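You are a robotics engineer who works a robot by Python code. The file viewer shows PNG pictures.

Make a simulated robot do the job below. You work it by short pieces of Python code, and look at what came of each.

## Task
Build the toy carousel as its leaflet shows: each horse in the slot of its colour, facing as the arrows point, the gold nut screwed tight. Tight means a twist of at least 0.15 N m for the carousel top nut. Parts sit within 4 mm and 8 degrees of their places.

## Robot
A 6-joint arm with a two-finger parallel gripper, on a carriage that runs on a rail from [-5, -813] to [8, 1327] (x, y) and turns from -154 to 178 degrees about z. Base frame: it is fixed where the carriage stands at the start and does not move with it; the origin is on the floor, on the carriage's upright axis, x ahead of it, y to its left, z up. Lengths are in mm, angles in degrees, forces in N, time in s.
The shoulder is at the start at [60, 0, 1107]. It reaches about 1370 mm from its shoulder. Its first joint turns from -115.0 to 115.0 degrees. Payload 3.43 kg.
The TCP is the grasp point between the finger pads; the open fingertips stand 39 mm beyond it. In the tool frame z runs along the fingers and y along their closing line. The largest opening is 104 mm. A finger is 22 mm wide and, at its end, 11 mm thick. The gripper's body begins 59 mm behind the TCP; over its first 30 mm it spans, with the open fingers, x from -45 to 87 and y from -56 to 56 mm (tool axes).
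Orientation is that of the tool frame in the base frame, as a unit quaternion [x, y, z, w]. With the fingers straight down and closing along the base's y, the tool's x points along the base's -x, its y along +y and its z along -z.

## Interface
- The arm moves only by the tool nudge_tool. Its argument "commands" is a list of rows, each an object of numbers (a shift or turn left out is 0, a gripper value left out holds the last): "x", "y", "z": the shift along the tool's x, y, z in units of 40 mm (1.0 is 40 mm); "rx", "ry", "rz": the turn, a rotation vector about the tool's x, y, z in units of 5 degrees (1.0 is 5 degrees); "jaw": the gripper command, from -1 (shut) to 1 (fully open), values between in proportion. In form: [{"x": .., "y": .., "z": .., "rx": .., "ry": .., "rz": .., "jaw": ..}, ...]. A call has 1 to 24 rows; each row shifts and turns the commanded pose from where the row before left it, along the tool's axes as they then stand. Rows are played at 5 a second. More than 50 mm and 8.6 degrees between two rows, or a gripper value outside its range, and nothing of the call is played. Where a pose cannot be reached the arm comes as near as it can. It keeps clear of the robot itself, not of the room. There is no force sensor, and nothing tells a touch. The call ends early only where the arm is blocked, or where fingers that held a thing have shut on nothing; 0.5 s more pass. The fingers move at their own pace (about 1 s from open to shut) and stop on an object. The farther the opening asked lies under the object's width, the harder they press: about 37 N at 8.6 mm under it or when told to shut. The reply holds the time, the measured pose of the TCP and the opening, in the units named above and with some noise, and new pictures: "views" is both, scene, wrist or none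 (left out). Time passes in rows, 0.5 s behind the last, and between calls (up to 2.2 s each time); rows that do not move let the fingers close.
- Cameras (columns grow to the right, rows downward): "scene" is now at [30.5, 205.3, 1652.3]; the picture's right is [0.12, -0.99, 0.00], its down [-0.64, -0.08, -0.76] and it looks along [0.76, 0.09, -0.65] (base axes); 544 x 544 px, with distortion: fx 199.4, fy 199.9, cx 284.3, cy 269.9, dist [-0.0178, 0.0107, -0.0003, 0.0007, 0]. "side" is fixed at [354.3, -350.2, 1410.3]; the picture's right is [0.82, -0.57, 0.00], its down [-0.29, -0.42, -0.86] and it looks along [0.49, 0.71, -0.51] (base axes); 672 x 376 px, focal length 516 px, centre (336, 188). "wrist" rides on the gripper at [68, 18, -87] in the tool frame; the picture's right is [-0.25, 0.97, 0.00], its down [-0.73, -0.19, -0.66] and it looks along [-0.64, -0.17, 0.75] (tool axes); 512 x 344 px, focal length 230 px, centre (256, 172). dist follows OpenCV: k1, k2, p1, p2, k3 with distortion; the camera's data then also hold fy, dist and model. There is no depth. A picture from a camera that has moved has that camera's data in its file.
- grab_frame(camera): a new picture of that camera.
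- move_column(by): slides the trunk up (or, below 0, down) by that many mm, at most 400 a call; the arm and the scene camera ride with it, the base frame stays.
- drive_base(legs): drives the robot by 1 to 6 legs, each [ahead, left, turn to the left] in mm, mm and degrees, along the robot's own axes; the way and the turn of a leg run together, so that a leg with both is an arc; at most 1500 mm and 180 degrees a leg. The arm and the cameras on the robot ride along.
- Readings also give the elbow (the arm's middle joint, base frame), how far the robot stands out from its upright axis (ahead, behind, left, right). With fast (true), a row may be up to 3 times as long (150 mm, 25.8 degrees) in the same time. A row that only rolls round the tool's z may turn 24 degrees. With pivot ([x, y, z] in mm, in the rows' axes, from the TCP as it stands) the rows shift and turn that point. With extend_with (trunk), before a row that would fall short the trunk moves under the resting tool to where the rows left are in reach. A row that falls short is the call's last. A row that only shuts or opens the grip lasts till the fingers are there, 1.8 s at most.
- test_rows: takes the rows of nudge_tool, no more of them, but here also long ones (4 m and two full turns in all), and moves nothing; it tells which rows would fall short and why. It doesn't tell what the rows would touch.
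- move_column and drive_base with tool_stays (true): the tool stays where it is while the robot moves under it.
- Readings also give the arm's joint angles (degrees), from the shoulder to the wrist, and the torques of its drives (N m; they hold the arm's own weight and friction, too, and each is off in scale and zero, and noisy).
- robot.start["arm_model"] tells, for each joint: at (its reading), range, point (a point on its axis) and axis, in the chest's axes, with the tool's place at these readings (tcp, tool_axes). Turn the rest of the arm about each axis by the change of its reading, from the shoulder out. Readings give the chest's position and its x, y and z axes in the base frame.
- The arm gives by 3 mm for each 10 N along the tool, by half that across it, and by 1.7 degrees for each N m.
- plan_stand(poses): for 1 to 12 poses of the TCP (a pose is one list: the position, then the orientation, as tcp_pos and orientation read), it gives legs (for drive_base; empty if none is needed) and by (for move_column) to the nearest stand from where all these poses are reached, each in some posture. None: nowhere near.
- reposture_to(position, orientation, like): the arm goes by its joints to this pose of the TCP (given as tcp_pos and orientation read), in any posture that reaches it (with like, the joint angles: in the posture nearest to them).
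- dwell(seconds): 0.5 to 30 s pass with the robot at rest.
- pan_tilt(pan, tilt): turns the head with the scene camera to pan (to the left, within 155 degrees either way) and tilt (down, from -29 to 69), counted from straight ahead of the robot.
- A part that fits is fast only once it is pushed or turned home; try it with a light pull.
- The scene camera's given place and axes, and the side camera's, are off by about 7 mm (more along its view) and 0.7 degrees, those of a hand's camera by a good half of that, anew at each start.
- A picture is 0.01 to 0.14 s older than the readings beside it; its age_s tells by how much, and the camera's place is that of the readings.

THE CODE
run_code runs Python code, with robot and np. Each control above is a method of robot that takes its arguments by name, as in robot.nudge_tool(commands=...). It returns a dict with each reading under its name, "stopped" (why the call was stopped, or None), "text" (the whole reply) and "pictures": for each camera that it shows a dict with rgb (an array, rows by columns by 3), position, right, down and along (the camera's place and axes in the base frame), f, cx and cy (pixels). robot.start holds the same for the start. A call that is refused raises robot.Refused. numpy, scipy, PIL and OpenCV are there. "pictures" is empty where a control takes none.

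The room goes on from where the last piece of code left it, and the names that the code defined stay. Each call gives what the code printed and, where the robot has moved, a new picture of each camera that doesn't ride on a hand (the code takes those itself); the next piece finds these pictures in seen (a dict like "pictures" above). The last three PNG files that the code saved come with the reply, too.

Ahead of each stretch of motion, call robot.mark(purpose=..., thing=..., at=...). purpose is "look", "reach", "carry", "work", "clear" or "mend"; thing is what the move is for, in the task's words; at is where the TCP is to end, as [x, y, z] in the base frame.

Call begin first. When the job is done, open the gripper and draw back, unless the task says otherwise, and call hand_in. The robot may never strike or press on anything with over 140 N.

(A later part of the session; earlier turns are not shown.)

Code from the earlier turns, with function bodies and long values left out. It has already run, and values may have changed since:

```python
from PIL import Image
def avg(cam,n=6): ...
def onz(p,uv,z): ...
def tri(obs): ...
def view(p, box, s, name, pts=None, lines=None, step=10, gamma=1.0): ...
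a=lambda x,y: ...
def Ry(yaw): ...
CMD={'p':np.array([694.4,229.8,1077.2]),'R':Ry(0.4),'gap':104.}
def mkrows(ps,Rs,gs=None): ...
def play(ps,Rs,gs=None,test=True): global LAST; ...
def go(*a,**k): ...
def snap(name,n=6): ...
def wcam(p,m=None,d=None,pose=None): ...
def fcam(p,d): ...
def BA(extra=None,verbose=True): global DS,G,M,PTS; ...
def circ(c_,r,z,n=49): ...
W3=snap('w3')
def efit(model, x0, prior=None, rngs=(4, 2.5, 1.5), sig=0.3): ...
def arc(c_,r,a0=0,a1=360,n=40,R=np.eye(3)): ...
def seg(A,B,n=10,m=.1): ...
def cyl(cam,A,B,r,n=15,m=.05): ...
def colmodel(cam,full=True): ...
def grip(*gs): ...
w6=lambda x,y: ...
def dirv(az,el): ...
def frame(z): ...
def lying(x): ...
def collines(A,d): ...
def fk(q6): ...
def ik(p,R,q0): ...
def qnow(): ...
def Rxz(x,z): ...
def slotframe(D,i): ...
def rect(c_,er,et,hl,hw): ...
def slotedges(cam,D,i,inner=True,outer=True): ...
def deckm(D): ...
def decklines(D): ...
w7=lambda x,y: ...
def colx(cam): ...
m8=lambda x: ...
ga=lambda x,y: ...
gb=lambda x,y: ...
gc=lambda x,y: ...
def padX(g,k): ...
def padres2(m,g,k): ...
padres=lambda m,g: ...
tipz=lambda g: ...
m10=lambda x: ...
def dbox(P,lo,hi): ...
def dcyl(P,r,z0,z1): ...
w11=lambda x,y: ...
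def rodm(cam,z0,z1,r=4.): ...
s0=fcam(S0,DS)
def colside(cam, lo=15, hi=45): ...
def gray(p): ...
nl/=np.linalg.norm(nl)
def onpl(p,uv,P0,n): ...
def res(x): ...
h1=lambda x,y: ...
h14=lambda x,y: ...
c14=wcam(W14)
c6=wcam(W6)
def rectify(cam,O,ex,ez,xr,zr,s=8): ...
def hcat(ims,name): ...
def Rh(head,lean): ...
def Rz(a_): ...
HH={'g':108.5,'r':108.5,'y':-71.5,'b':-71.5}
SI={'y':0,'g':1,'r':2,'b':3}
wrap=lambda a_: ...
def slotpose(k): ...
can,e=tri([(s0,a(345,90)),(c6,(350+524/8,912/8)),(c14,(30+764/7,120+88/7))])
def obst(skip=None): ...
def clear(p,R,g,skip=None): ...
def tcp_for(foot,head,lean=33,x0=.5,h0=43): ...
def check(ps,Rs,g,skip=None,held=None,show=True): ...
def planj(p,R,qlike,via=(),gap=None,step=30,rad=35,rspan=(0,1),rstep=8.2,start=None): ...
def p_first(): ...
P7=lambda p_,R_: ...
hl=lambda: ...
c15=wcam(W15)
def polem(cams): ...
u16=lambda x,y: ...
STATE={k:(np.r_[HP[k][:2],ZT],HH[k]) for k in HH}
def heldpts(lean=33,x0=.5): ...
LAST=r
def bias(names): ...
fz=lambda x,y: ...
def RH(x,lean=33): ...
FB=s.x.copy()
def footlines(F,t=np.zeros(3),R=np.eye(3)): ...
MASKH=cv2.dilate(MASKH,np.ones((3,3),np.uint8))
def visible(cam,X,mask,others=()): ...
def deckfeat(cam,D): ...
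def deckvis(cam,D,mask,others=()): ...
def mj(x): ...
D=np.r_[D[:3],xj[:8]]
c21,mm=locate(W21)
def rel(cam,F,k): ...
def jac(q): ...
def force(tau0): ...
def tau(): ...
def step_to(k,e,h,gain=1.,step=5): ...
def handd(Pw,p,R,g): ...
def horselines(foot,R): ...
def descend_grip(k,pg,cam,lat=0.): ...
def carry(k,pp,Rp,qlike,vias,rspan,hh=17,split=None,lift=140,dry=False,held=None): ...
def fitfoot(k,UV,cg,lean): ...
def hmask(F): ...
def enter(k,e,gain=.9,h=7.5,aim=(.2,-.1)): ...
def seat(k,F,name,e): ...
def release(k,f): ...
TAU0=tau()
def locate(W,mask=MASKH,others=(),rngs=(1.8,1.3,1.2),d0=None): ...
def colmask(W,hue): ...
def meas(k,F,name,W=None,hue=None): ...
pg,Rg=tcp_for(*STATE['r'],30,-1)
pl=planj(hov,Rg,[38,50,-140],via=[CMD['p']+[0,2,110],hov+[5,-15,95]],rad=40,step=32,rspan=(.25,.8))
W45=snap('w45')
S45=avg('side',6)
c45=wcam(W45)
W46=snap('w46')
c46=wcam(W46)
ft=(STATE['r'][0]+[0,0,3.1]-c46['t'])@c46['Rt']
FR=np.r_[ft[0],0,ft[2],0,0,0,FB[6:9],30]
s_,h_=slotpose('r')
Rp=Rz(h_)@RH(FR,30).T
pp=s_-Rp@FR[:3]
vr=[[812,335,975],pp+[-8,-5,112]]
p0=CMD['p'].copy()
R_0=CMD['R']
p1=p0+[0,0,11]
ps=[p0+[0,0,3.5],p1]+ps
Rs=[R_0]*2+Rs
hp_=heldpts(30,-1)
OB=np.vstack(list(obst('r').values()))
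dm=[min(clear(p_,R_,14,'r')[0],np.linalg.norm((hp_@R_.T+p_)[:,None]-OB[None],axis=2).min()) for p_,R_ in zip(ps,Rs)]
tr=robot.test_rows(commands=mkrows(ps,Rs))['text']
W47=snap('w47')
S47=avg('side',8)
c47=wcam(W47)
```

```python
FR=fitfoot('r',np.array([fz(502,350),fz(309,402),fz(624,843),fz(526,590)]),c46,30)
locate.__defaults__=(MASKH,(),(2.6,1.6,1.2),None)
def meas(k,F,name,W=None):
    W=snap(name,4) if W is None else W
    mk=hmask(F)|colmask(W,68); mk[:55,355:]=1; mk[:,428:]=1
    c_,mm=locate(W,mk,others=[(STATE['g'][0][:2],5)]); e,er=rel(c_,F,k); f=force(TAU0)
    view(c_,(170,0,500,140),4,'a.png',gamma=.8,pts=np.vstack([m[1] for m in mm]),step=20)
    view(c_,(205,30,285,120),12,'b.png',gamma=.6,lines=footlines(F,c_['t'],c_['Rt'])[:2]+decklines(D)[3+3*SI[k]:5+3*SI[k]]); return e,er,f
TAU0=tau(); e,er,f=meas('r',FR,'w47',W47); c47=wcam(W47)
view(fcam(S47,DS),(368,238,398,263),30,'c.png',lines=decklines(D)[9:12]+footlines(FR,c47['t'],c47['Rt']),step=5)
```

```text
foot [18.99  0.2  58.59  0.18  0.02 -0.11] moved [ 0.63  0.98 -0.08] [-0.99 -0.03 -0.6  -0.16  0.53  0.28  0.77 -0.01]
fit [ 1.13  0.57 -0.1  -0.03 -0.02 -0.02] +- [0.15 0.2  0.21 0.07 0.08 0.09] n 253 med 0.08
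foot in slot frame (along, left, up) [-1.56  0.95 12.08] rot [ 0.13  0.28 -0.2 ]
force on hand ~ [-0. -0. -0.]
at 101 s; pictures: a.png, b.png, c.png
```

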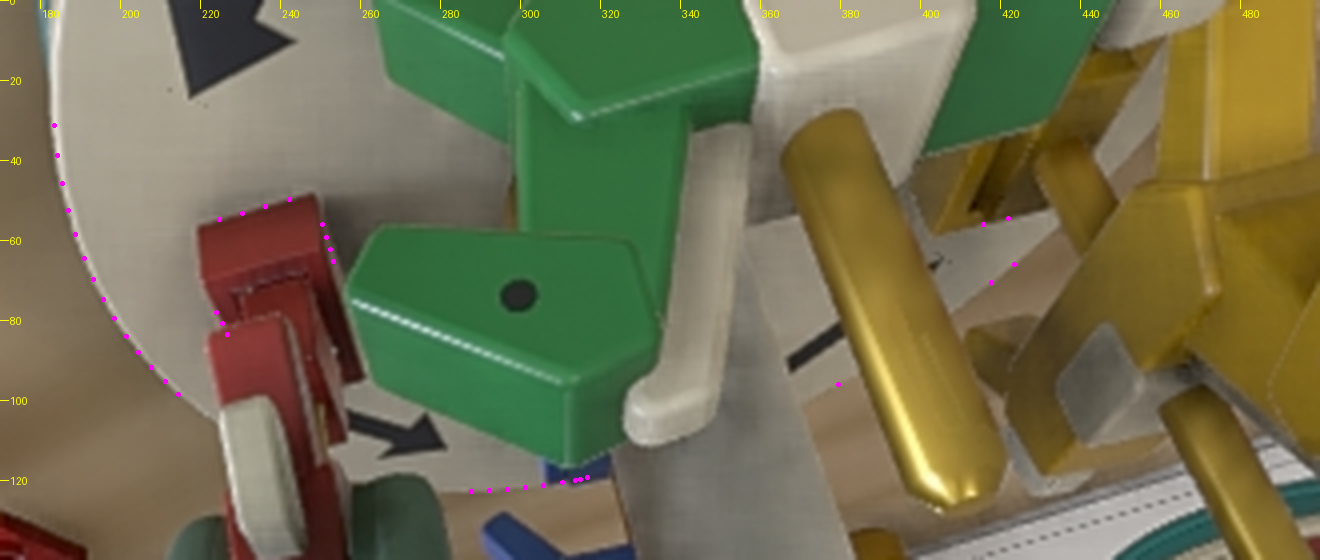

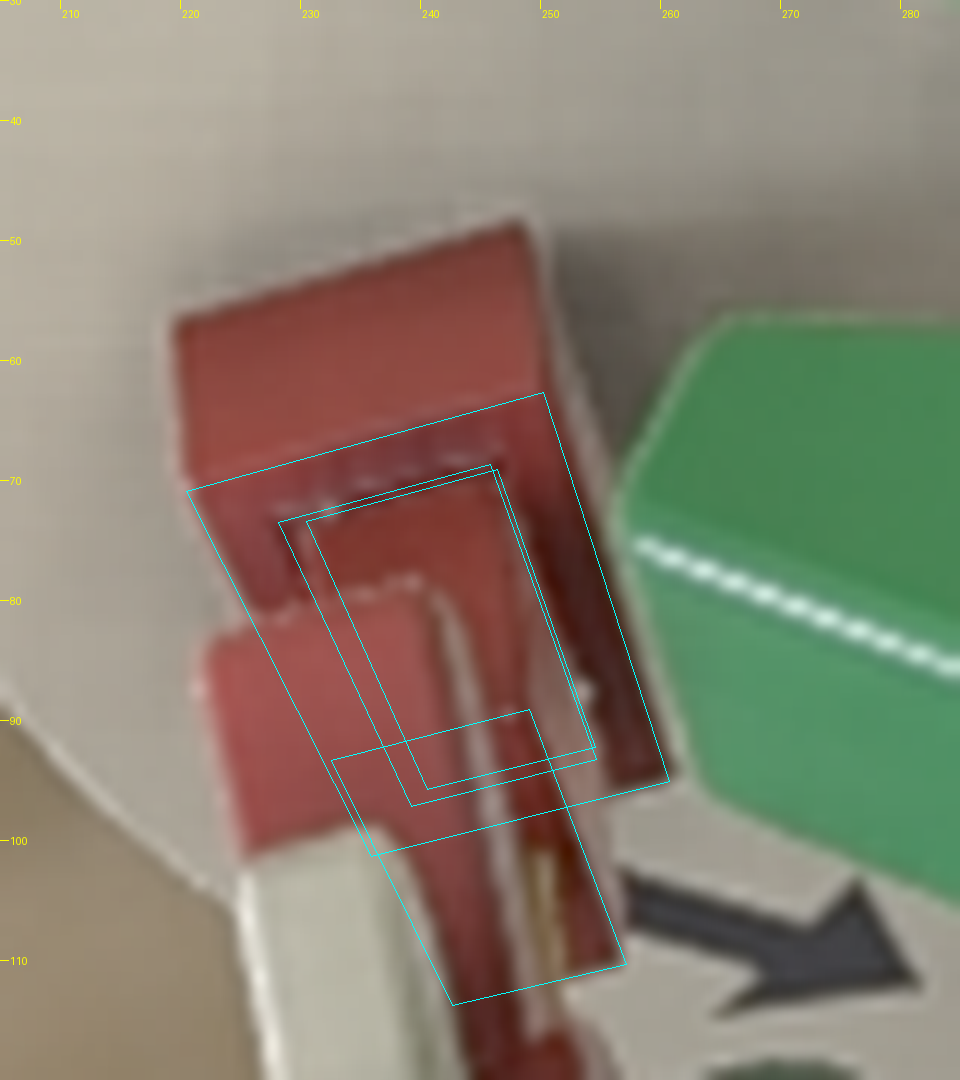

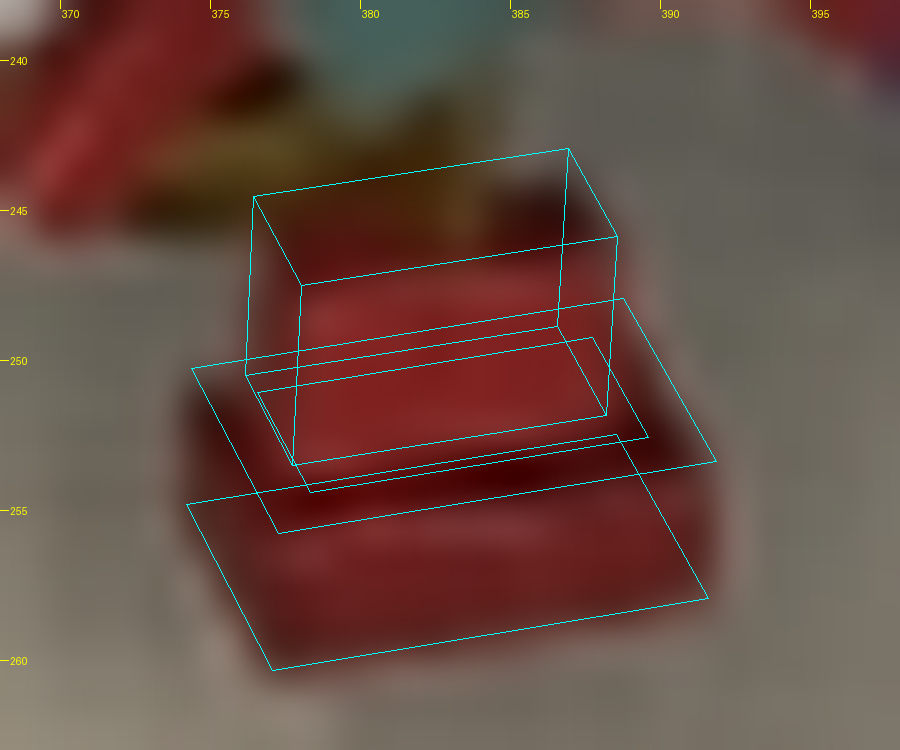

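```python
enter('r',e,.9,h=7.5,aim=(-1.0,0)); e,er,f=meas('r',FR,'w48')
if e[2]<9.3 and f[2]<4:
    e,er,f=seat('r',FR,'w49',e)
```

```text
t 102.0 n 3 cmd [865.91 259.16 866.48] err [-2.11 -0.86 -1.38] [-0.01  0.32 -0.01] gap 14.0 
  q [11.5, 52.2, 0.0, 116.5, 20.2, -18.9, -8.2] tau [4.13, -56.11, 2.73, -8.26, -0.65, -0.85, 0.86] chest [1.7, 390.6, 1107.2]
w48 cam in cmd tool [ 70.57  18.   -86.49] rot [0.07 0.37 0.03]
fit [ 1.38  0.74  0.88 -0.11 -0.02  0.03] +- [0.18 0.2  0.23 0.08 0.08 0.09] n 255 med 0.05
foot in slot frame (along, left, up) [ 0.    0.2  10.48] rot [ 0.04  0.33 -0.14]
force on hand ~ [ 0.3 -0.2 -0.9]
at 102 s; pictures: scene, side, a.png, b.png
```

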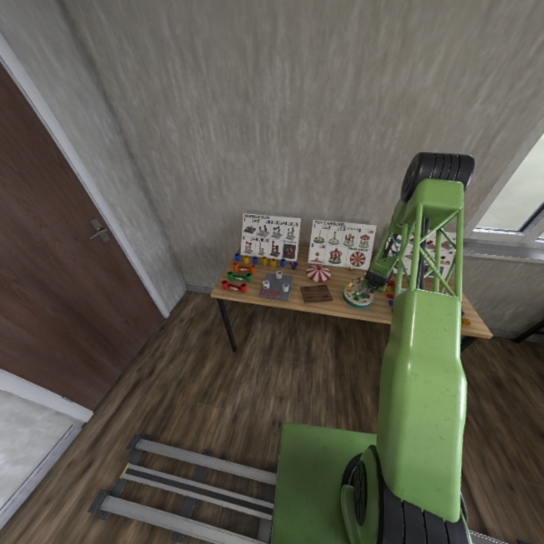

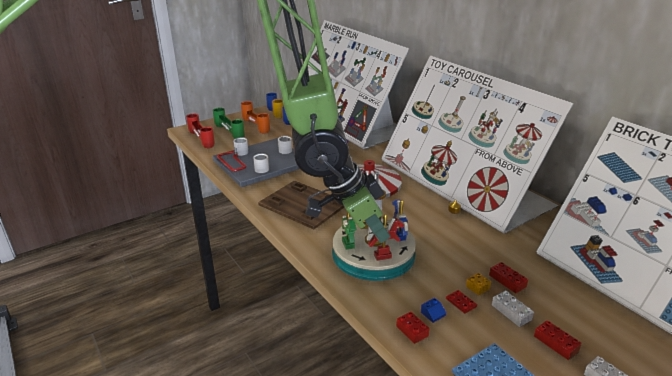

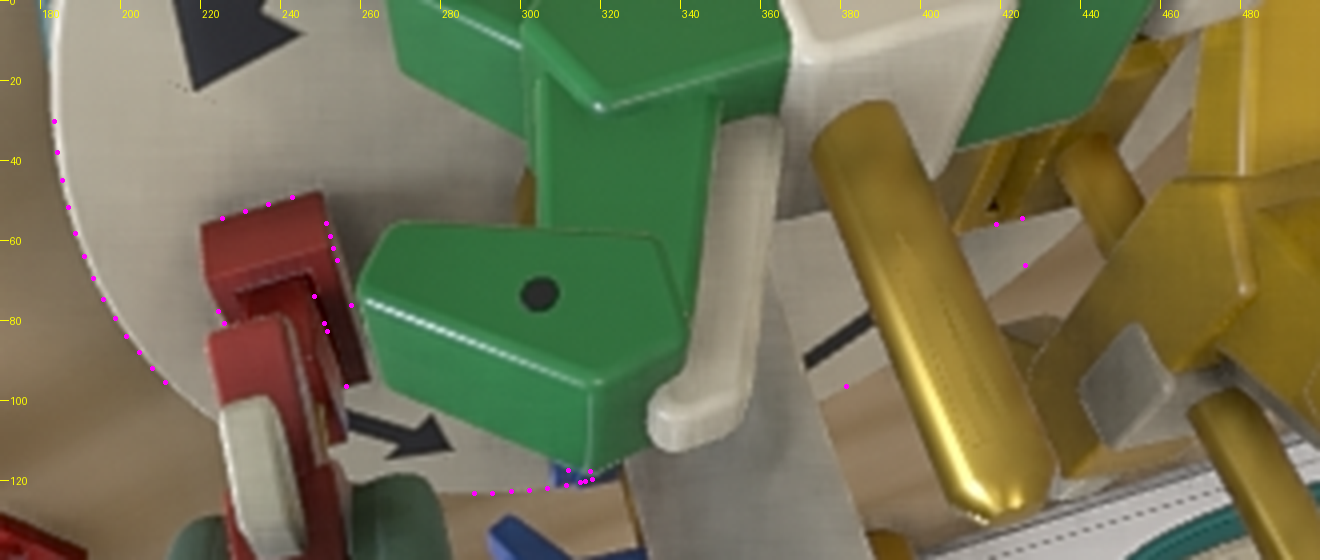

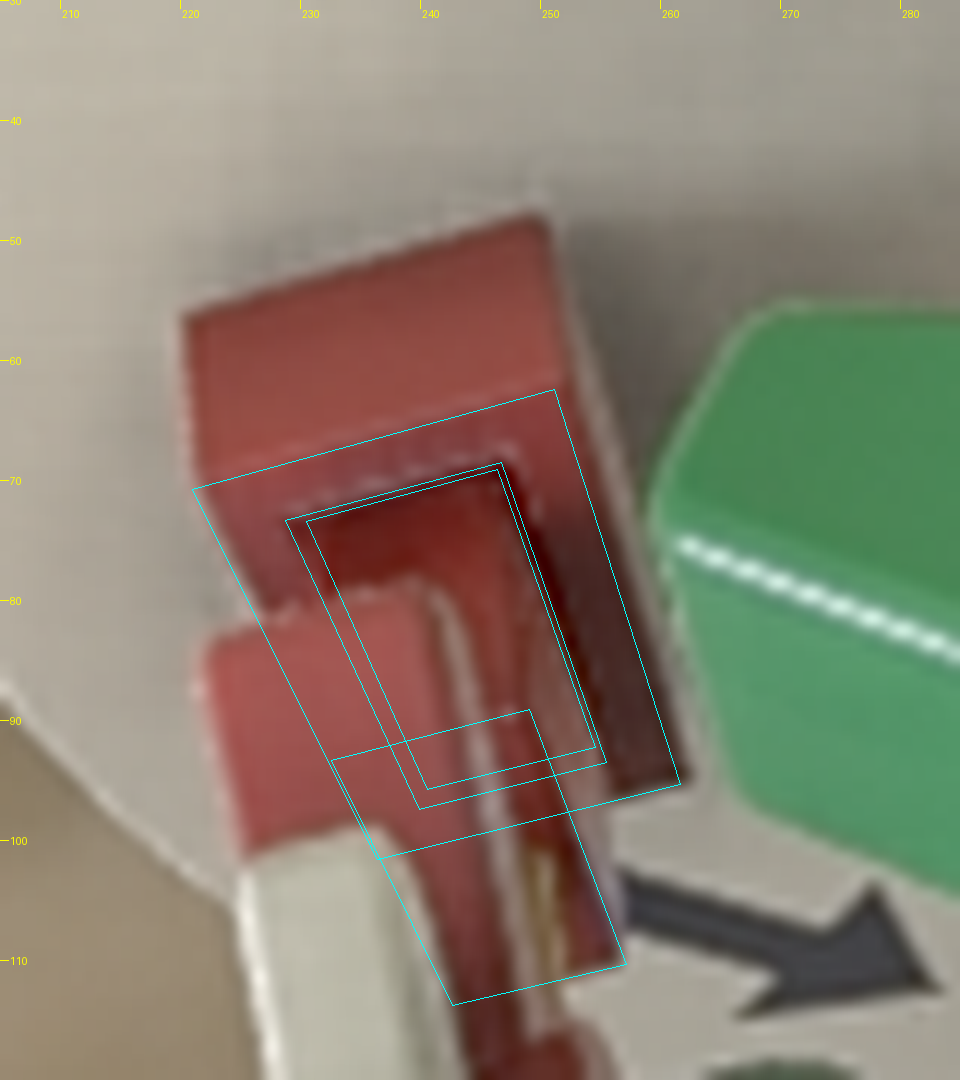

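```python
go(CMD['p']+[-.2,0,-4.5],step=2.5); e,er,f=meas('r',FR,'w49')
if e[2]<9.3 and f[2]<5:
    e,er,f=seat('r',FR,'w50',e)
```

```text
t 102.6 n 3 cmd [865.71 259.16 861.98] err [-0.71 -1.06  2.42] [0.09 0.3  0.02] gap 14.0 
  q [11.5, 52.3, 0.0, 116.4, 20.0, -18.8, -8.0] tau [5.57, -52.85, 2.8, -8.9, -0.2, -1.17, 0.77] chest [1.3, 390.7, 1107.3]
w49 cam in cmd tool [ 68.52  18.13 -89.93] rot [-0.03  0.44 -0.01]
fit [ 1.    0.6   0.58 -0.09 -0.06 -0.02] +- [0.16 0.19 0.21 0.08 0.08 0.09] n 252 med 0.05
foot in slot frame (along, left, up) [0.18 0.27 9.5 ] rot [ 0.14  0.37 -0.11]
force on hand ~ [-2.4  2.5  3.8]
at 103 s; pictures: scene, side, a.png, b.png
```

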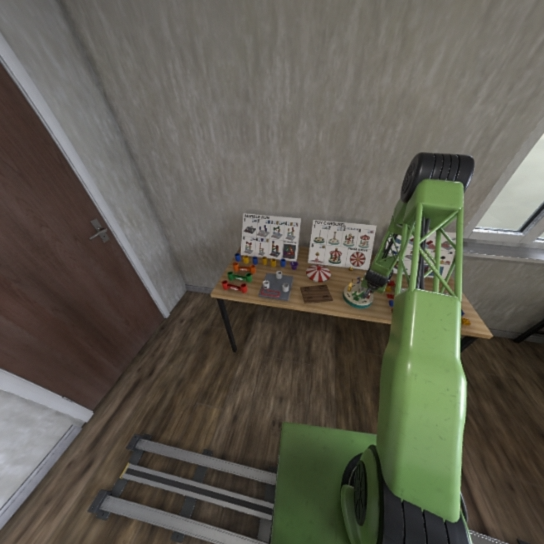

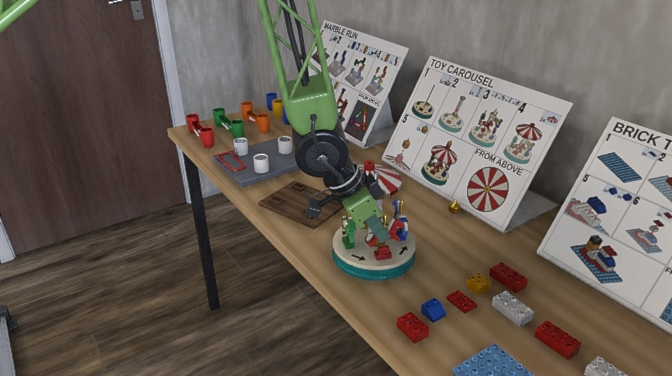

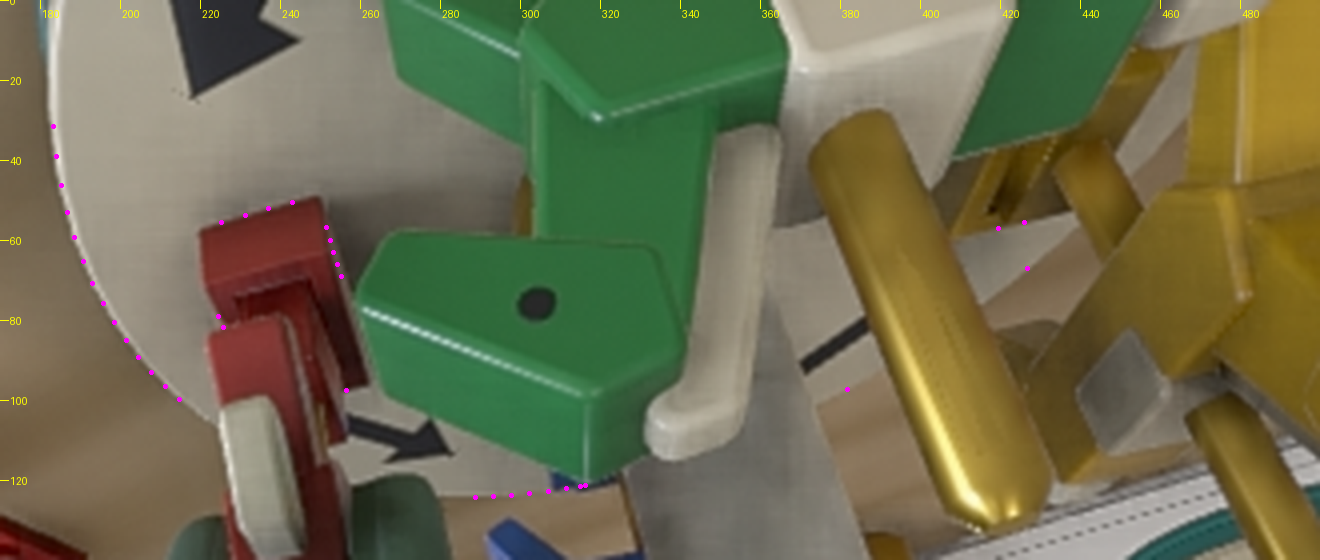

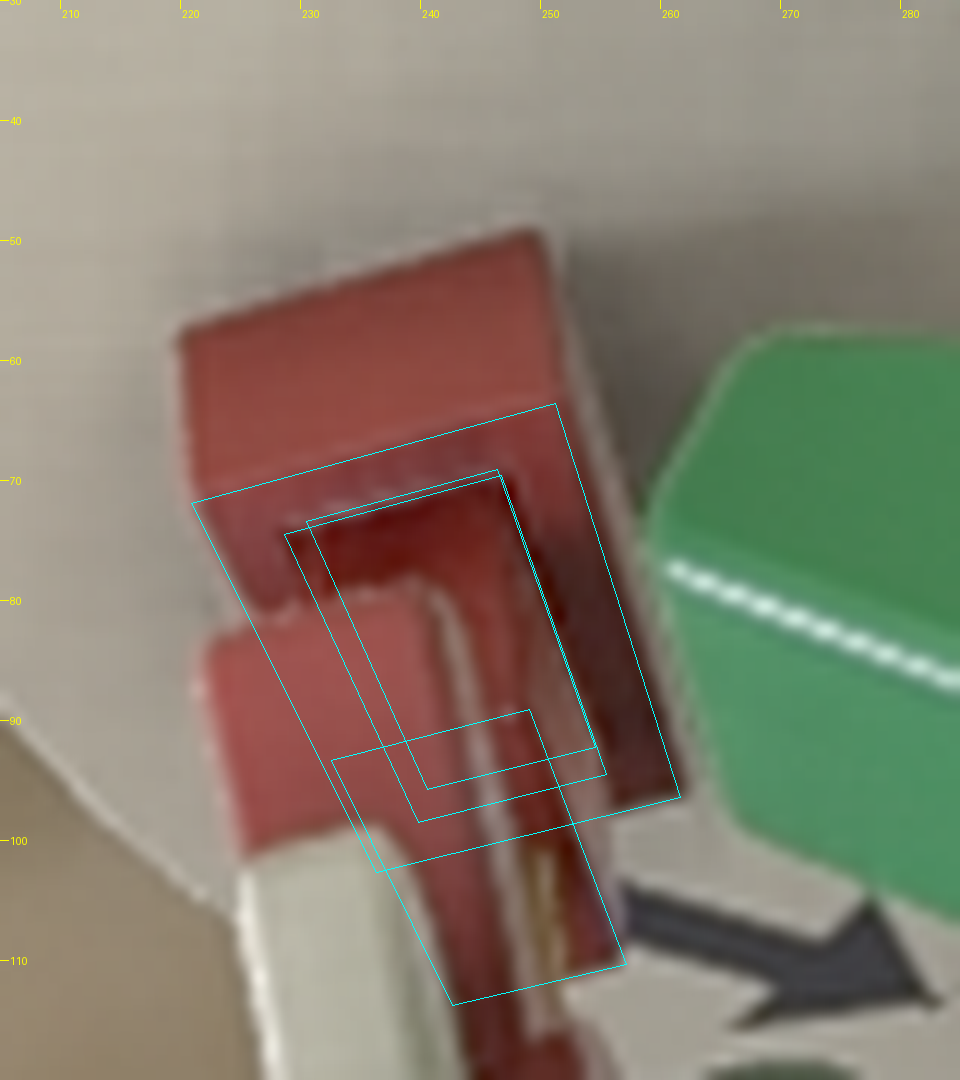

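```python
s_,h_=slotpose('r'); hd=dirv(h_,0); p0=CMD['p'].copy()
play([p0-hd*1.2,p0-hd*1.3+[0,0,-1.5]],[CMD['R']]*2)
e,er,f=meas('r',FR,'w50')
if e[2]<9 and f[2]<5:
    e,er,f=seat('r',FR,'w51',e)
```

```text
t 103.2 n 2 cmd [864.49 259.62 860.48] err [-0.29 -1.52  0.52] [0.11 0.41 0.02] gap 14.0 
  q [11.5, 52.5, 0.0, 116.3, 19.8, -18.6, -7.8] tau [5.75, -55.72, 2.78, -9.46, -0.64, -1.55, 0.82] chest [1.4, 390.7, 1107.2]
w50 cam in cmd tool [ 68.92  17.86 -87.5 ] rot [0.05 0.65 0.08]
fit [ 1.74  0.45  1.47 -0.06 -0.14  0.  ] +- [0.15 0.17 0.16 0.07 0.08 0.08] n 248 med 0.07
foot in slot frame (along, left, up) [0.08 0.03 6.57] rot [ 0.18  0.53 -0.21]
force on hand ~ [-2.4  2.3  0.2]
t 104.0 n 3 cmd [864.49 259.62 851.91] err [ 0.31 -0.12  3.59] [-0.14  0.09 -0.16] gap 14.0 
  q [11.4, 53.1, 0.0, 116.4, 19.3, -19.8, -7.1] tau [4.0, -48.6, 2.52, -6.31, -0.63, -0.11, 0.89] chest [1.1, 390.6, 1107.4]
w51 cam in cmd tool [ 66.83  18.3  -89.95] rot [-0.05  0.04  0.14]
fit [ 0.26  0.14  0.64 -0.1   0.05 -0.01] +- [0.19 0.2  0.22 0.08 0.09 0.09] n 242 med 0.02
foot in slot frame (along, left, up) [-0.16  0.24  0.92] rot [ 0.18  0.07 -0.22]
force on hand ~ [-0.5 -0.1  8.4]
at 104 s; pictures: scene, side, a.png, b.png
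```

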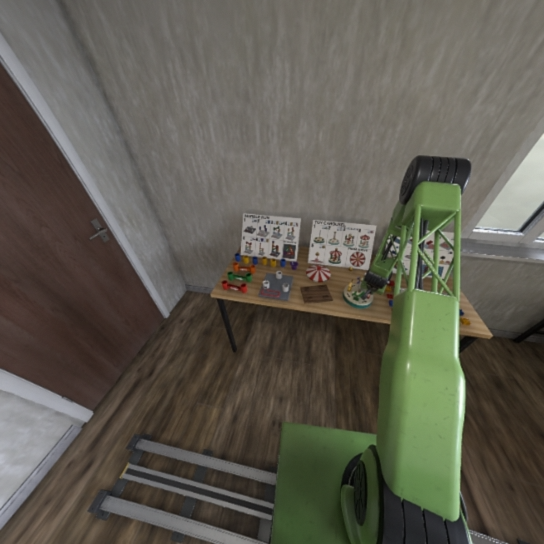

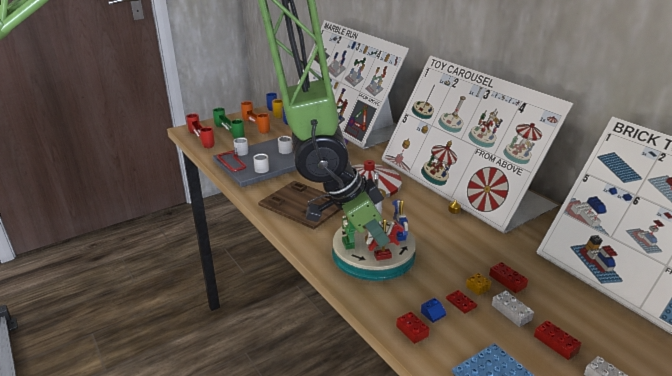

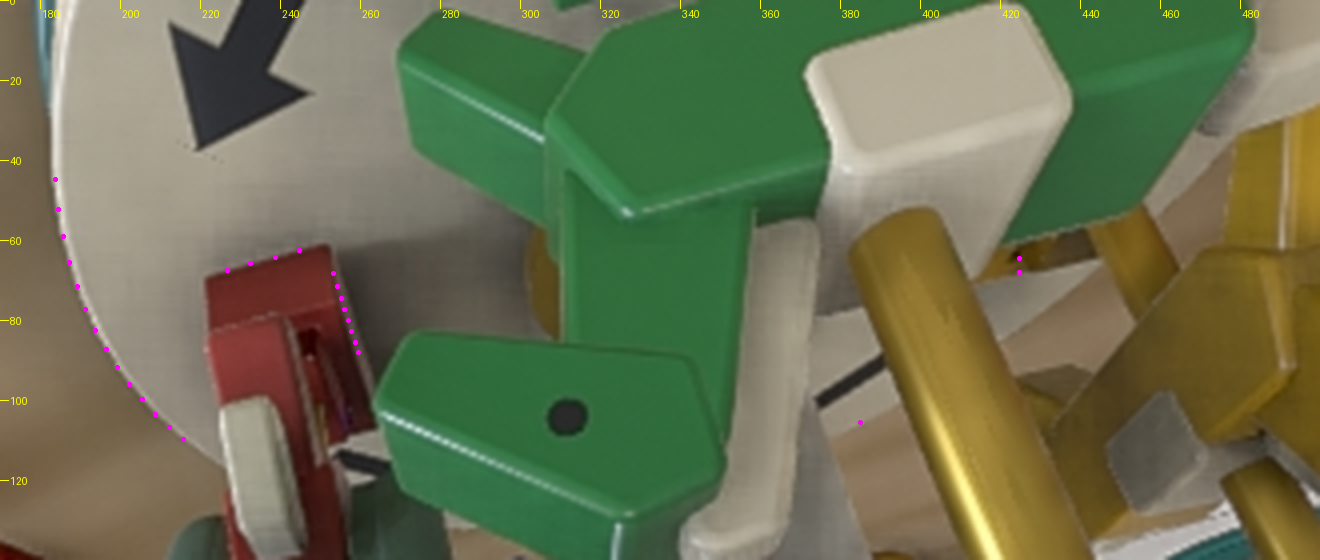

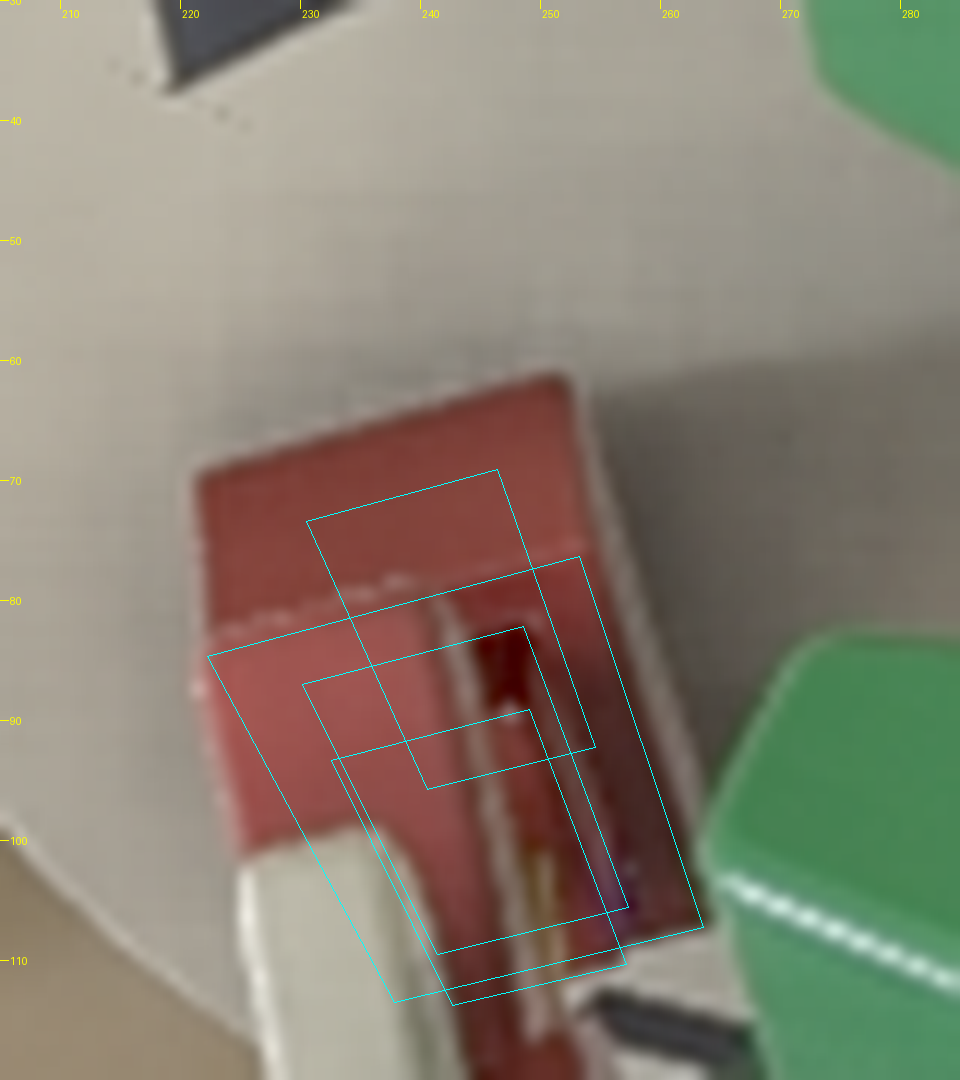

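```python
release('r',f)
W52=snap('w52',4)
can,e_=tri([(s0,a(345,90)),(c6,(350+524/8,912/8)),(c14,(30+764/7,120+88/7)),(c45,h14(55,368)),(c15,h14(1207,53))]); print(can,e_)
def canlines(c_,rh=13.5,hh=18,R=80,h1=50,h2=58): return [circ(c_,rh,c_[2]),circ(c_,5,c_[2]),circ(c_,rh,c_[2]-hh),circ(c_,R,c_[2]-h1),circ(c_,R,c_[2]-h2)]
view(c14,(100,120,210,210),7,'t1.png',lines=canlines(can)); view(c45,(0,0,180,170),4,'t2.png',lines=canlines(can),step=20)
hcat([Image.open('t1.png'),Image.open('t2.png')],'a.png')
up=np.cross(nl,[0,1,0]); up/=np.linalg.norm(up); up*=np.sign(up[2]); ey=np.cross(nl,up); ey*=-np.sign(ey[1])
hcat([rectify(wcam(W3),PTS['leafm'],ey,up,(-220,-90),(-70,70),5),rectify(c21,PTS['leafm'],ey,up,(-70,70),(-70,70),5)],'b.png')
rectify(c6,can-[0,0,50],np.array([1.,0,0]),[0,1,0],(-100,100),(-100,100),4).save('c.png')
for u in [(478,448),(642,432),(308,515),(166,638)]:
    v=onz(c6,(350+u[0]/8,u[1]/8),can[2]-50)-can; print(np.degrees(np.arctan2(v[1],v[0]))%360,np.hypot(*v[:2]))
```

```text
t 104.7 n 2 cmd [864.49 259.62 854.46] err [ 0.41 -0.12  1.14] [-0.05 -0.04 -0.12] gap 26.8 
  q [11.4, 53.0, 0.0, 116.5, 19.3, -19.8, -7.2] tau [3.96, -55.59, 2.61, -6.99, -0.66, -0.75, 0.91] chest [1.6, 390.6, 1107.1]
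w52 cam in cmd tool [ 67.97  18.46 -87.67] rot [-0.02  0.03  0.13]
[1066.73  541.53  818.59] [array([-0.21,  0.18]), array([0.25, 0.05]), array([ 0.19, -0.04]), array([-1.26,  0.62]), array([-0.32, -0.05])]
179.20606194635403 79.35390084954251
156.33078508816746 81.2804867493328
202.54191637472397 80.35688718290808
226.2394505010844 79.7710524264702
at 105 s; pictures: scene, side, a.png, b.png, c.png
```

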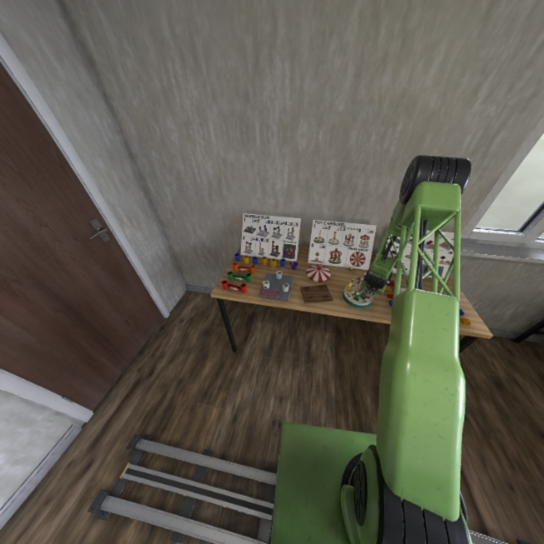

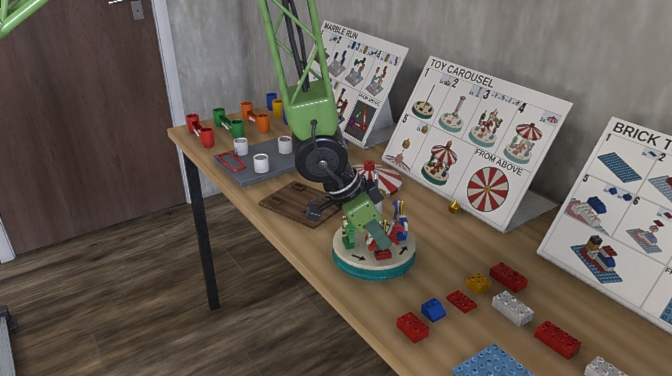

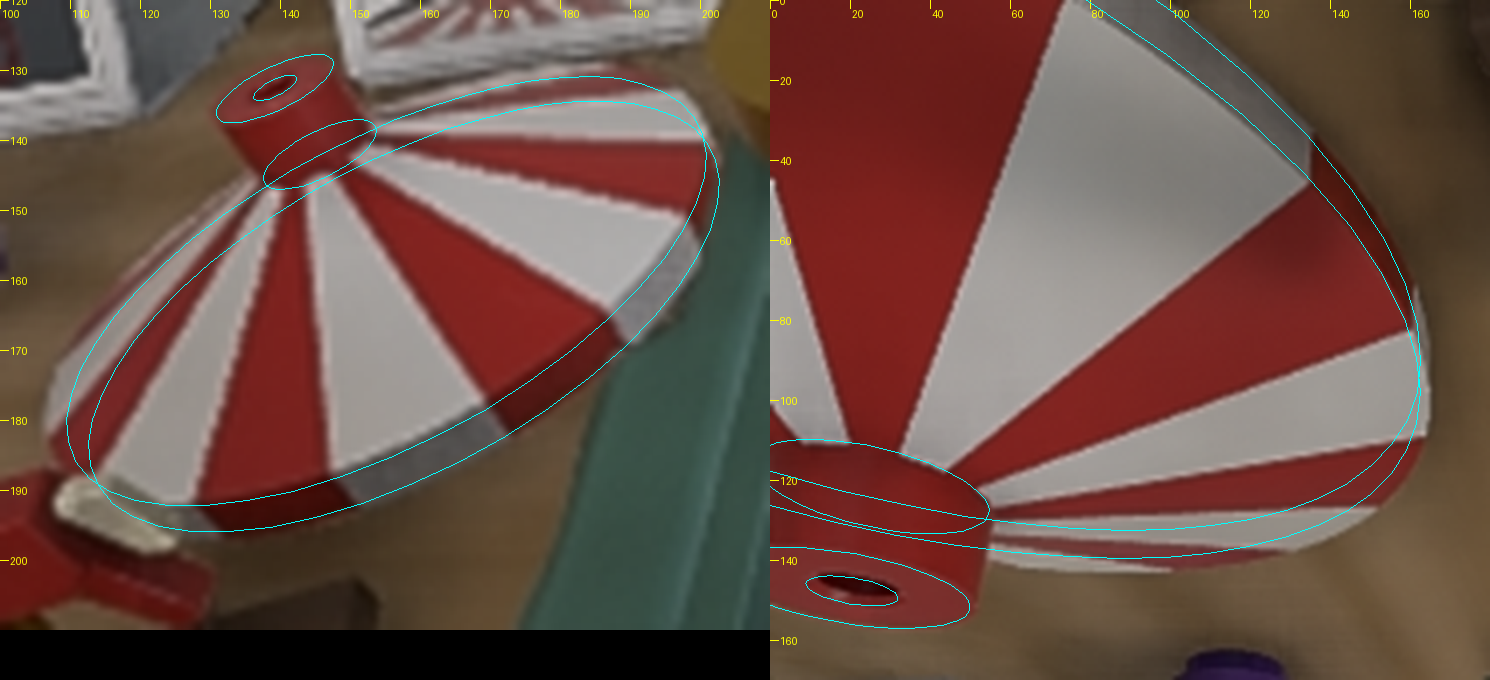

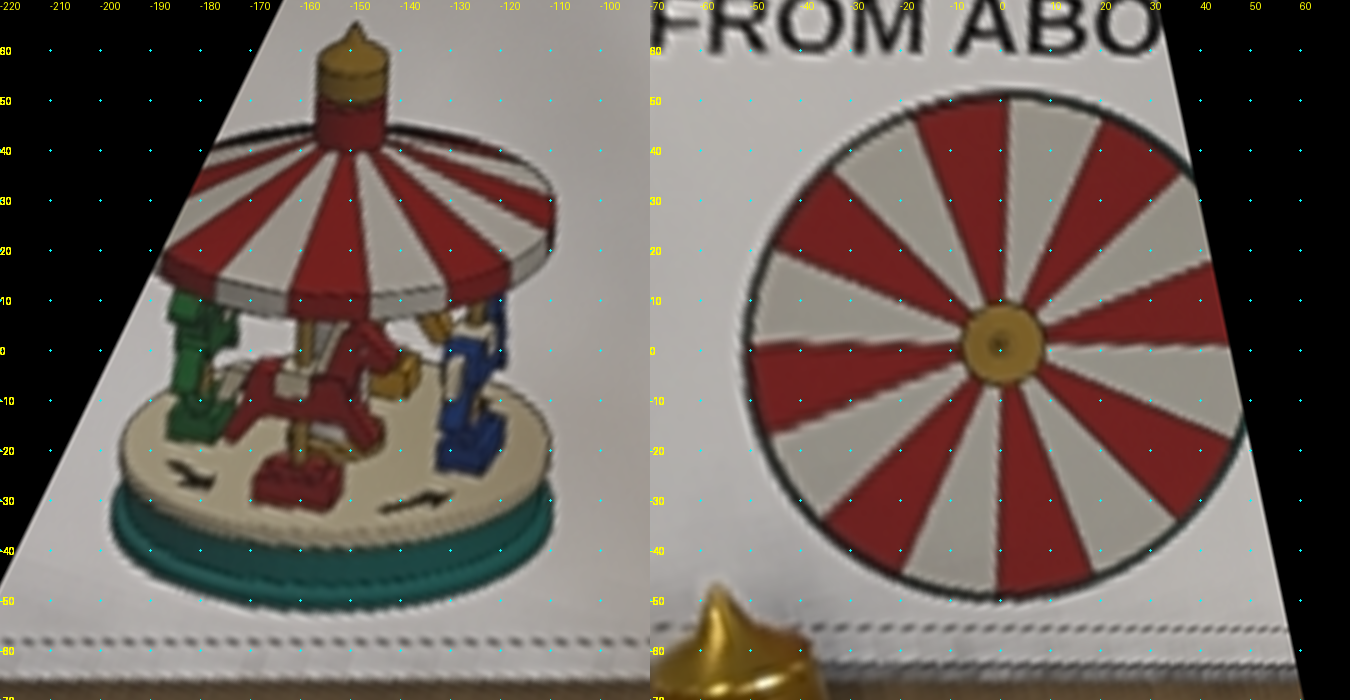

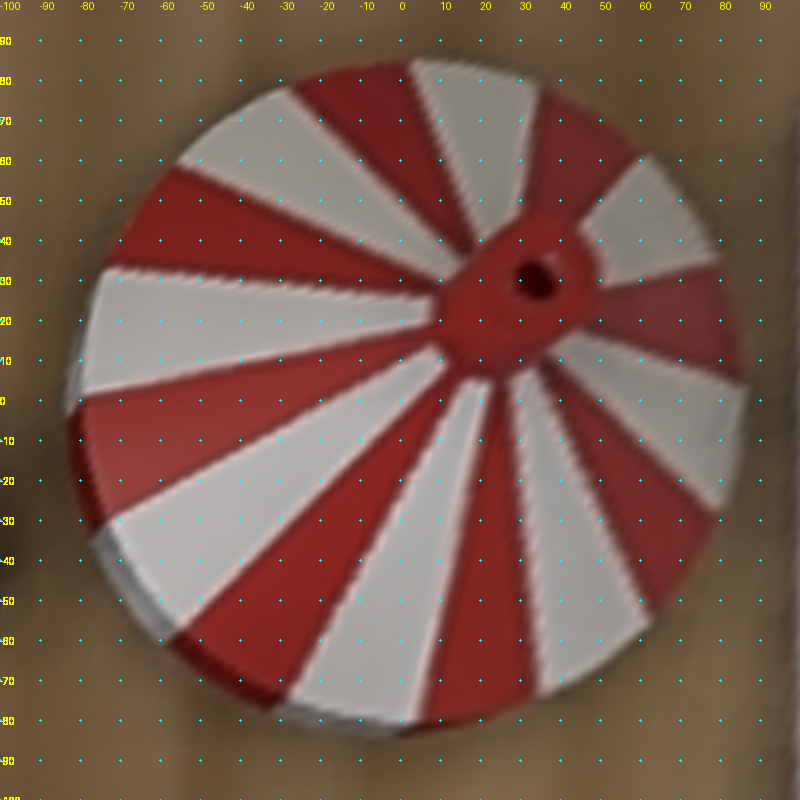

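```python
CH=np.array(LAST['chest position'])
hov=np.r_[can[:2],856]; Rcan=Ry(-20)
ps,Rs,_=planj(hov,Rcan,[0,55,25],via=[CMD['p']+[-1,-2,125],[975,285,995],hov+[0,0,75]],rad=45,step=36,rspan=(.2,.8))
dm=[clear(p_,R_,27 if i<7 else 42)[0] for i,(p_,R_) in enumerate(zip(ps,Rs))]; print(len(ps),np.round(dm))
tr=robot.test_rows(commands=mkrows(ps,Rs))['text']; print(tr)
assert tr.startswith('every') and min(dm)>5 and min(dm[4:-2])>15
robot.mark(purpose='reach',thing='carousel canopy',at=[can[0],can[1],829])
play(ps,Rs,[None]*7+[42]*(len(ps)-7))
W53=snap('w53'); S53=avg('side',8); c53=wcam(W53)
canlines.__defaults__=(13.5,17.5,82,47.5,58)
view(c53,(0,0,512,344),2.5,'a.png',step=20,lines=canlines(can))
view(c53,(200,50,310,160),9,'b.png')
view(fcam(S53,DS),(320,160,430,290),8,'c.png')
```

```text
wrist [ 11.  44. 116.  34. -11. -23.] -> [-2. 59. 72. -0. 49. 26.] rows 17
17 [  6.   8.  14.  15.  27.  54.  69.  73.  79.  92. 107. 116.  99.  88.  63.  29.  13.]
every row is in reach
t 108.6 n 17 cmd [1066.73  541.53  856.  ] err [ 0.07 -0.43  0.1 ] [-0.19  0.27  0.08] gap 41.4 
  q [-4.8, 65.7, 0.0, 67.0, -0.2, 47.5, 28.4] tau [4.13, -69.43, 2.82, -15.05, -0.59, -0.32, 0.87] chest [1.5, 390.6, 1107.2]
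w53 cam in cmd tool [ 66.63  20.1  -87.5 ] rot [0.21 0.12 0.09]
at 109 s; pictures: scene, side, a.png, b.png, c.png
```

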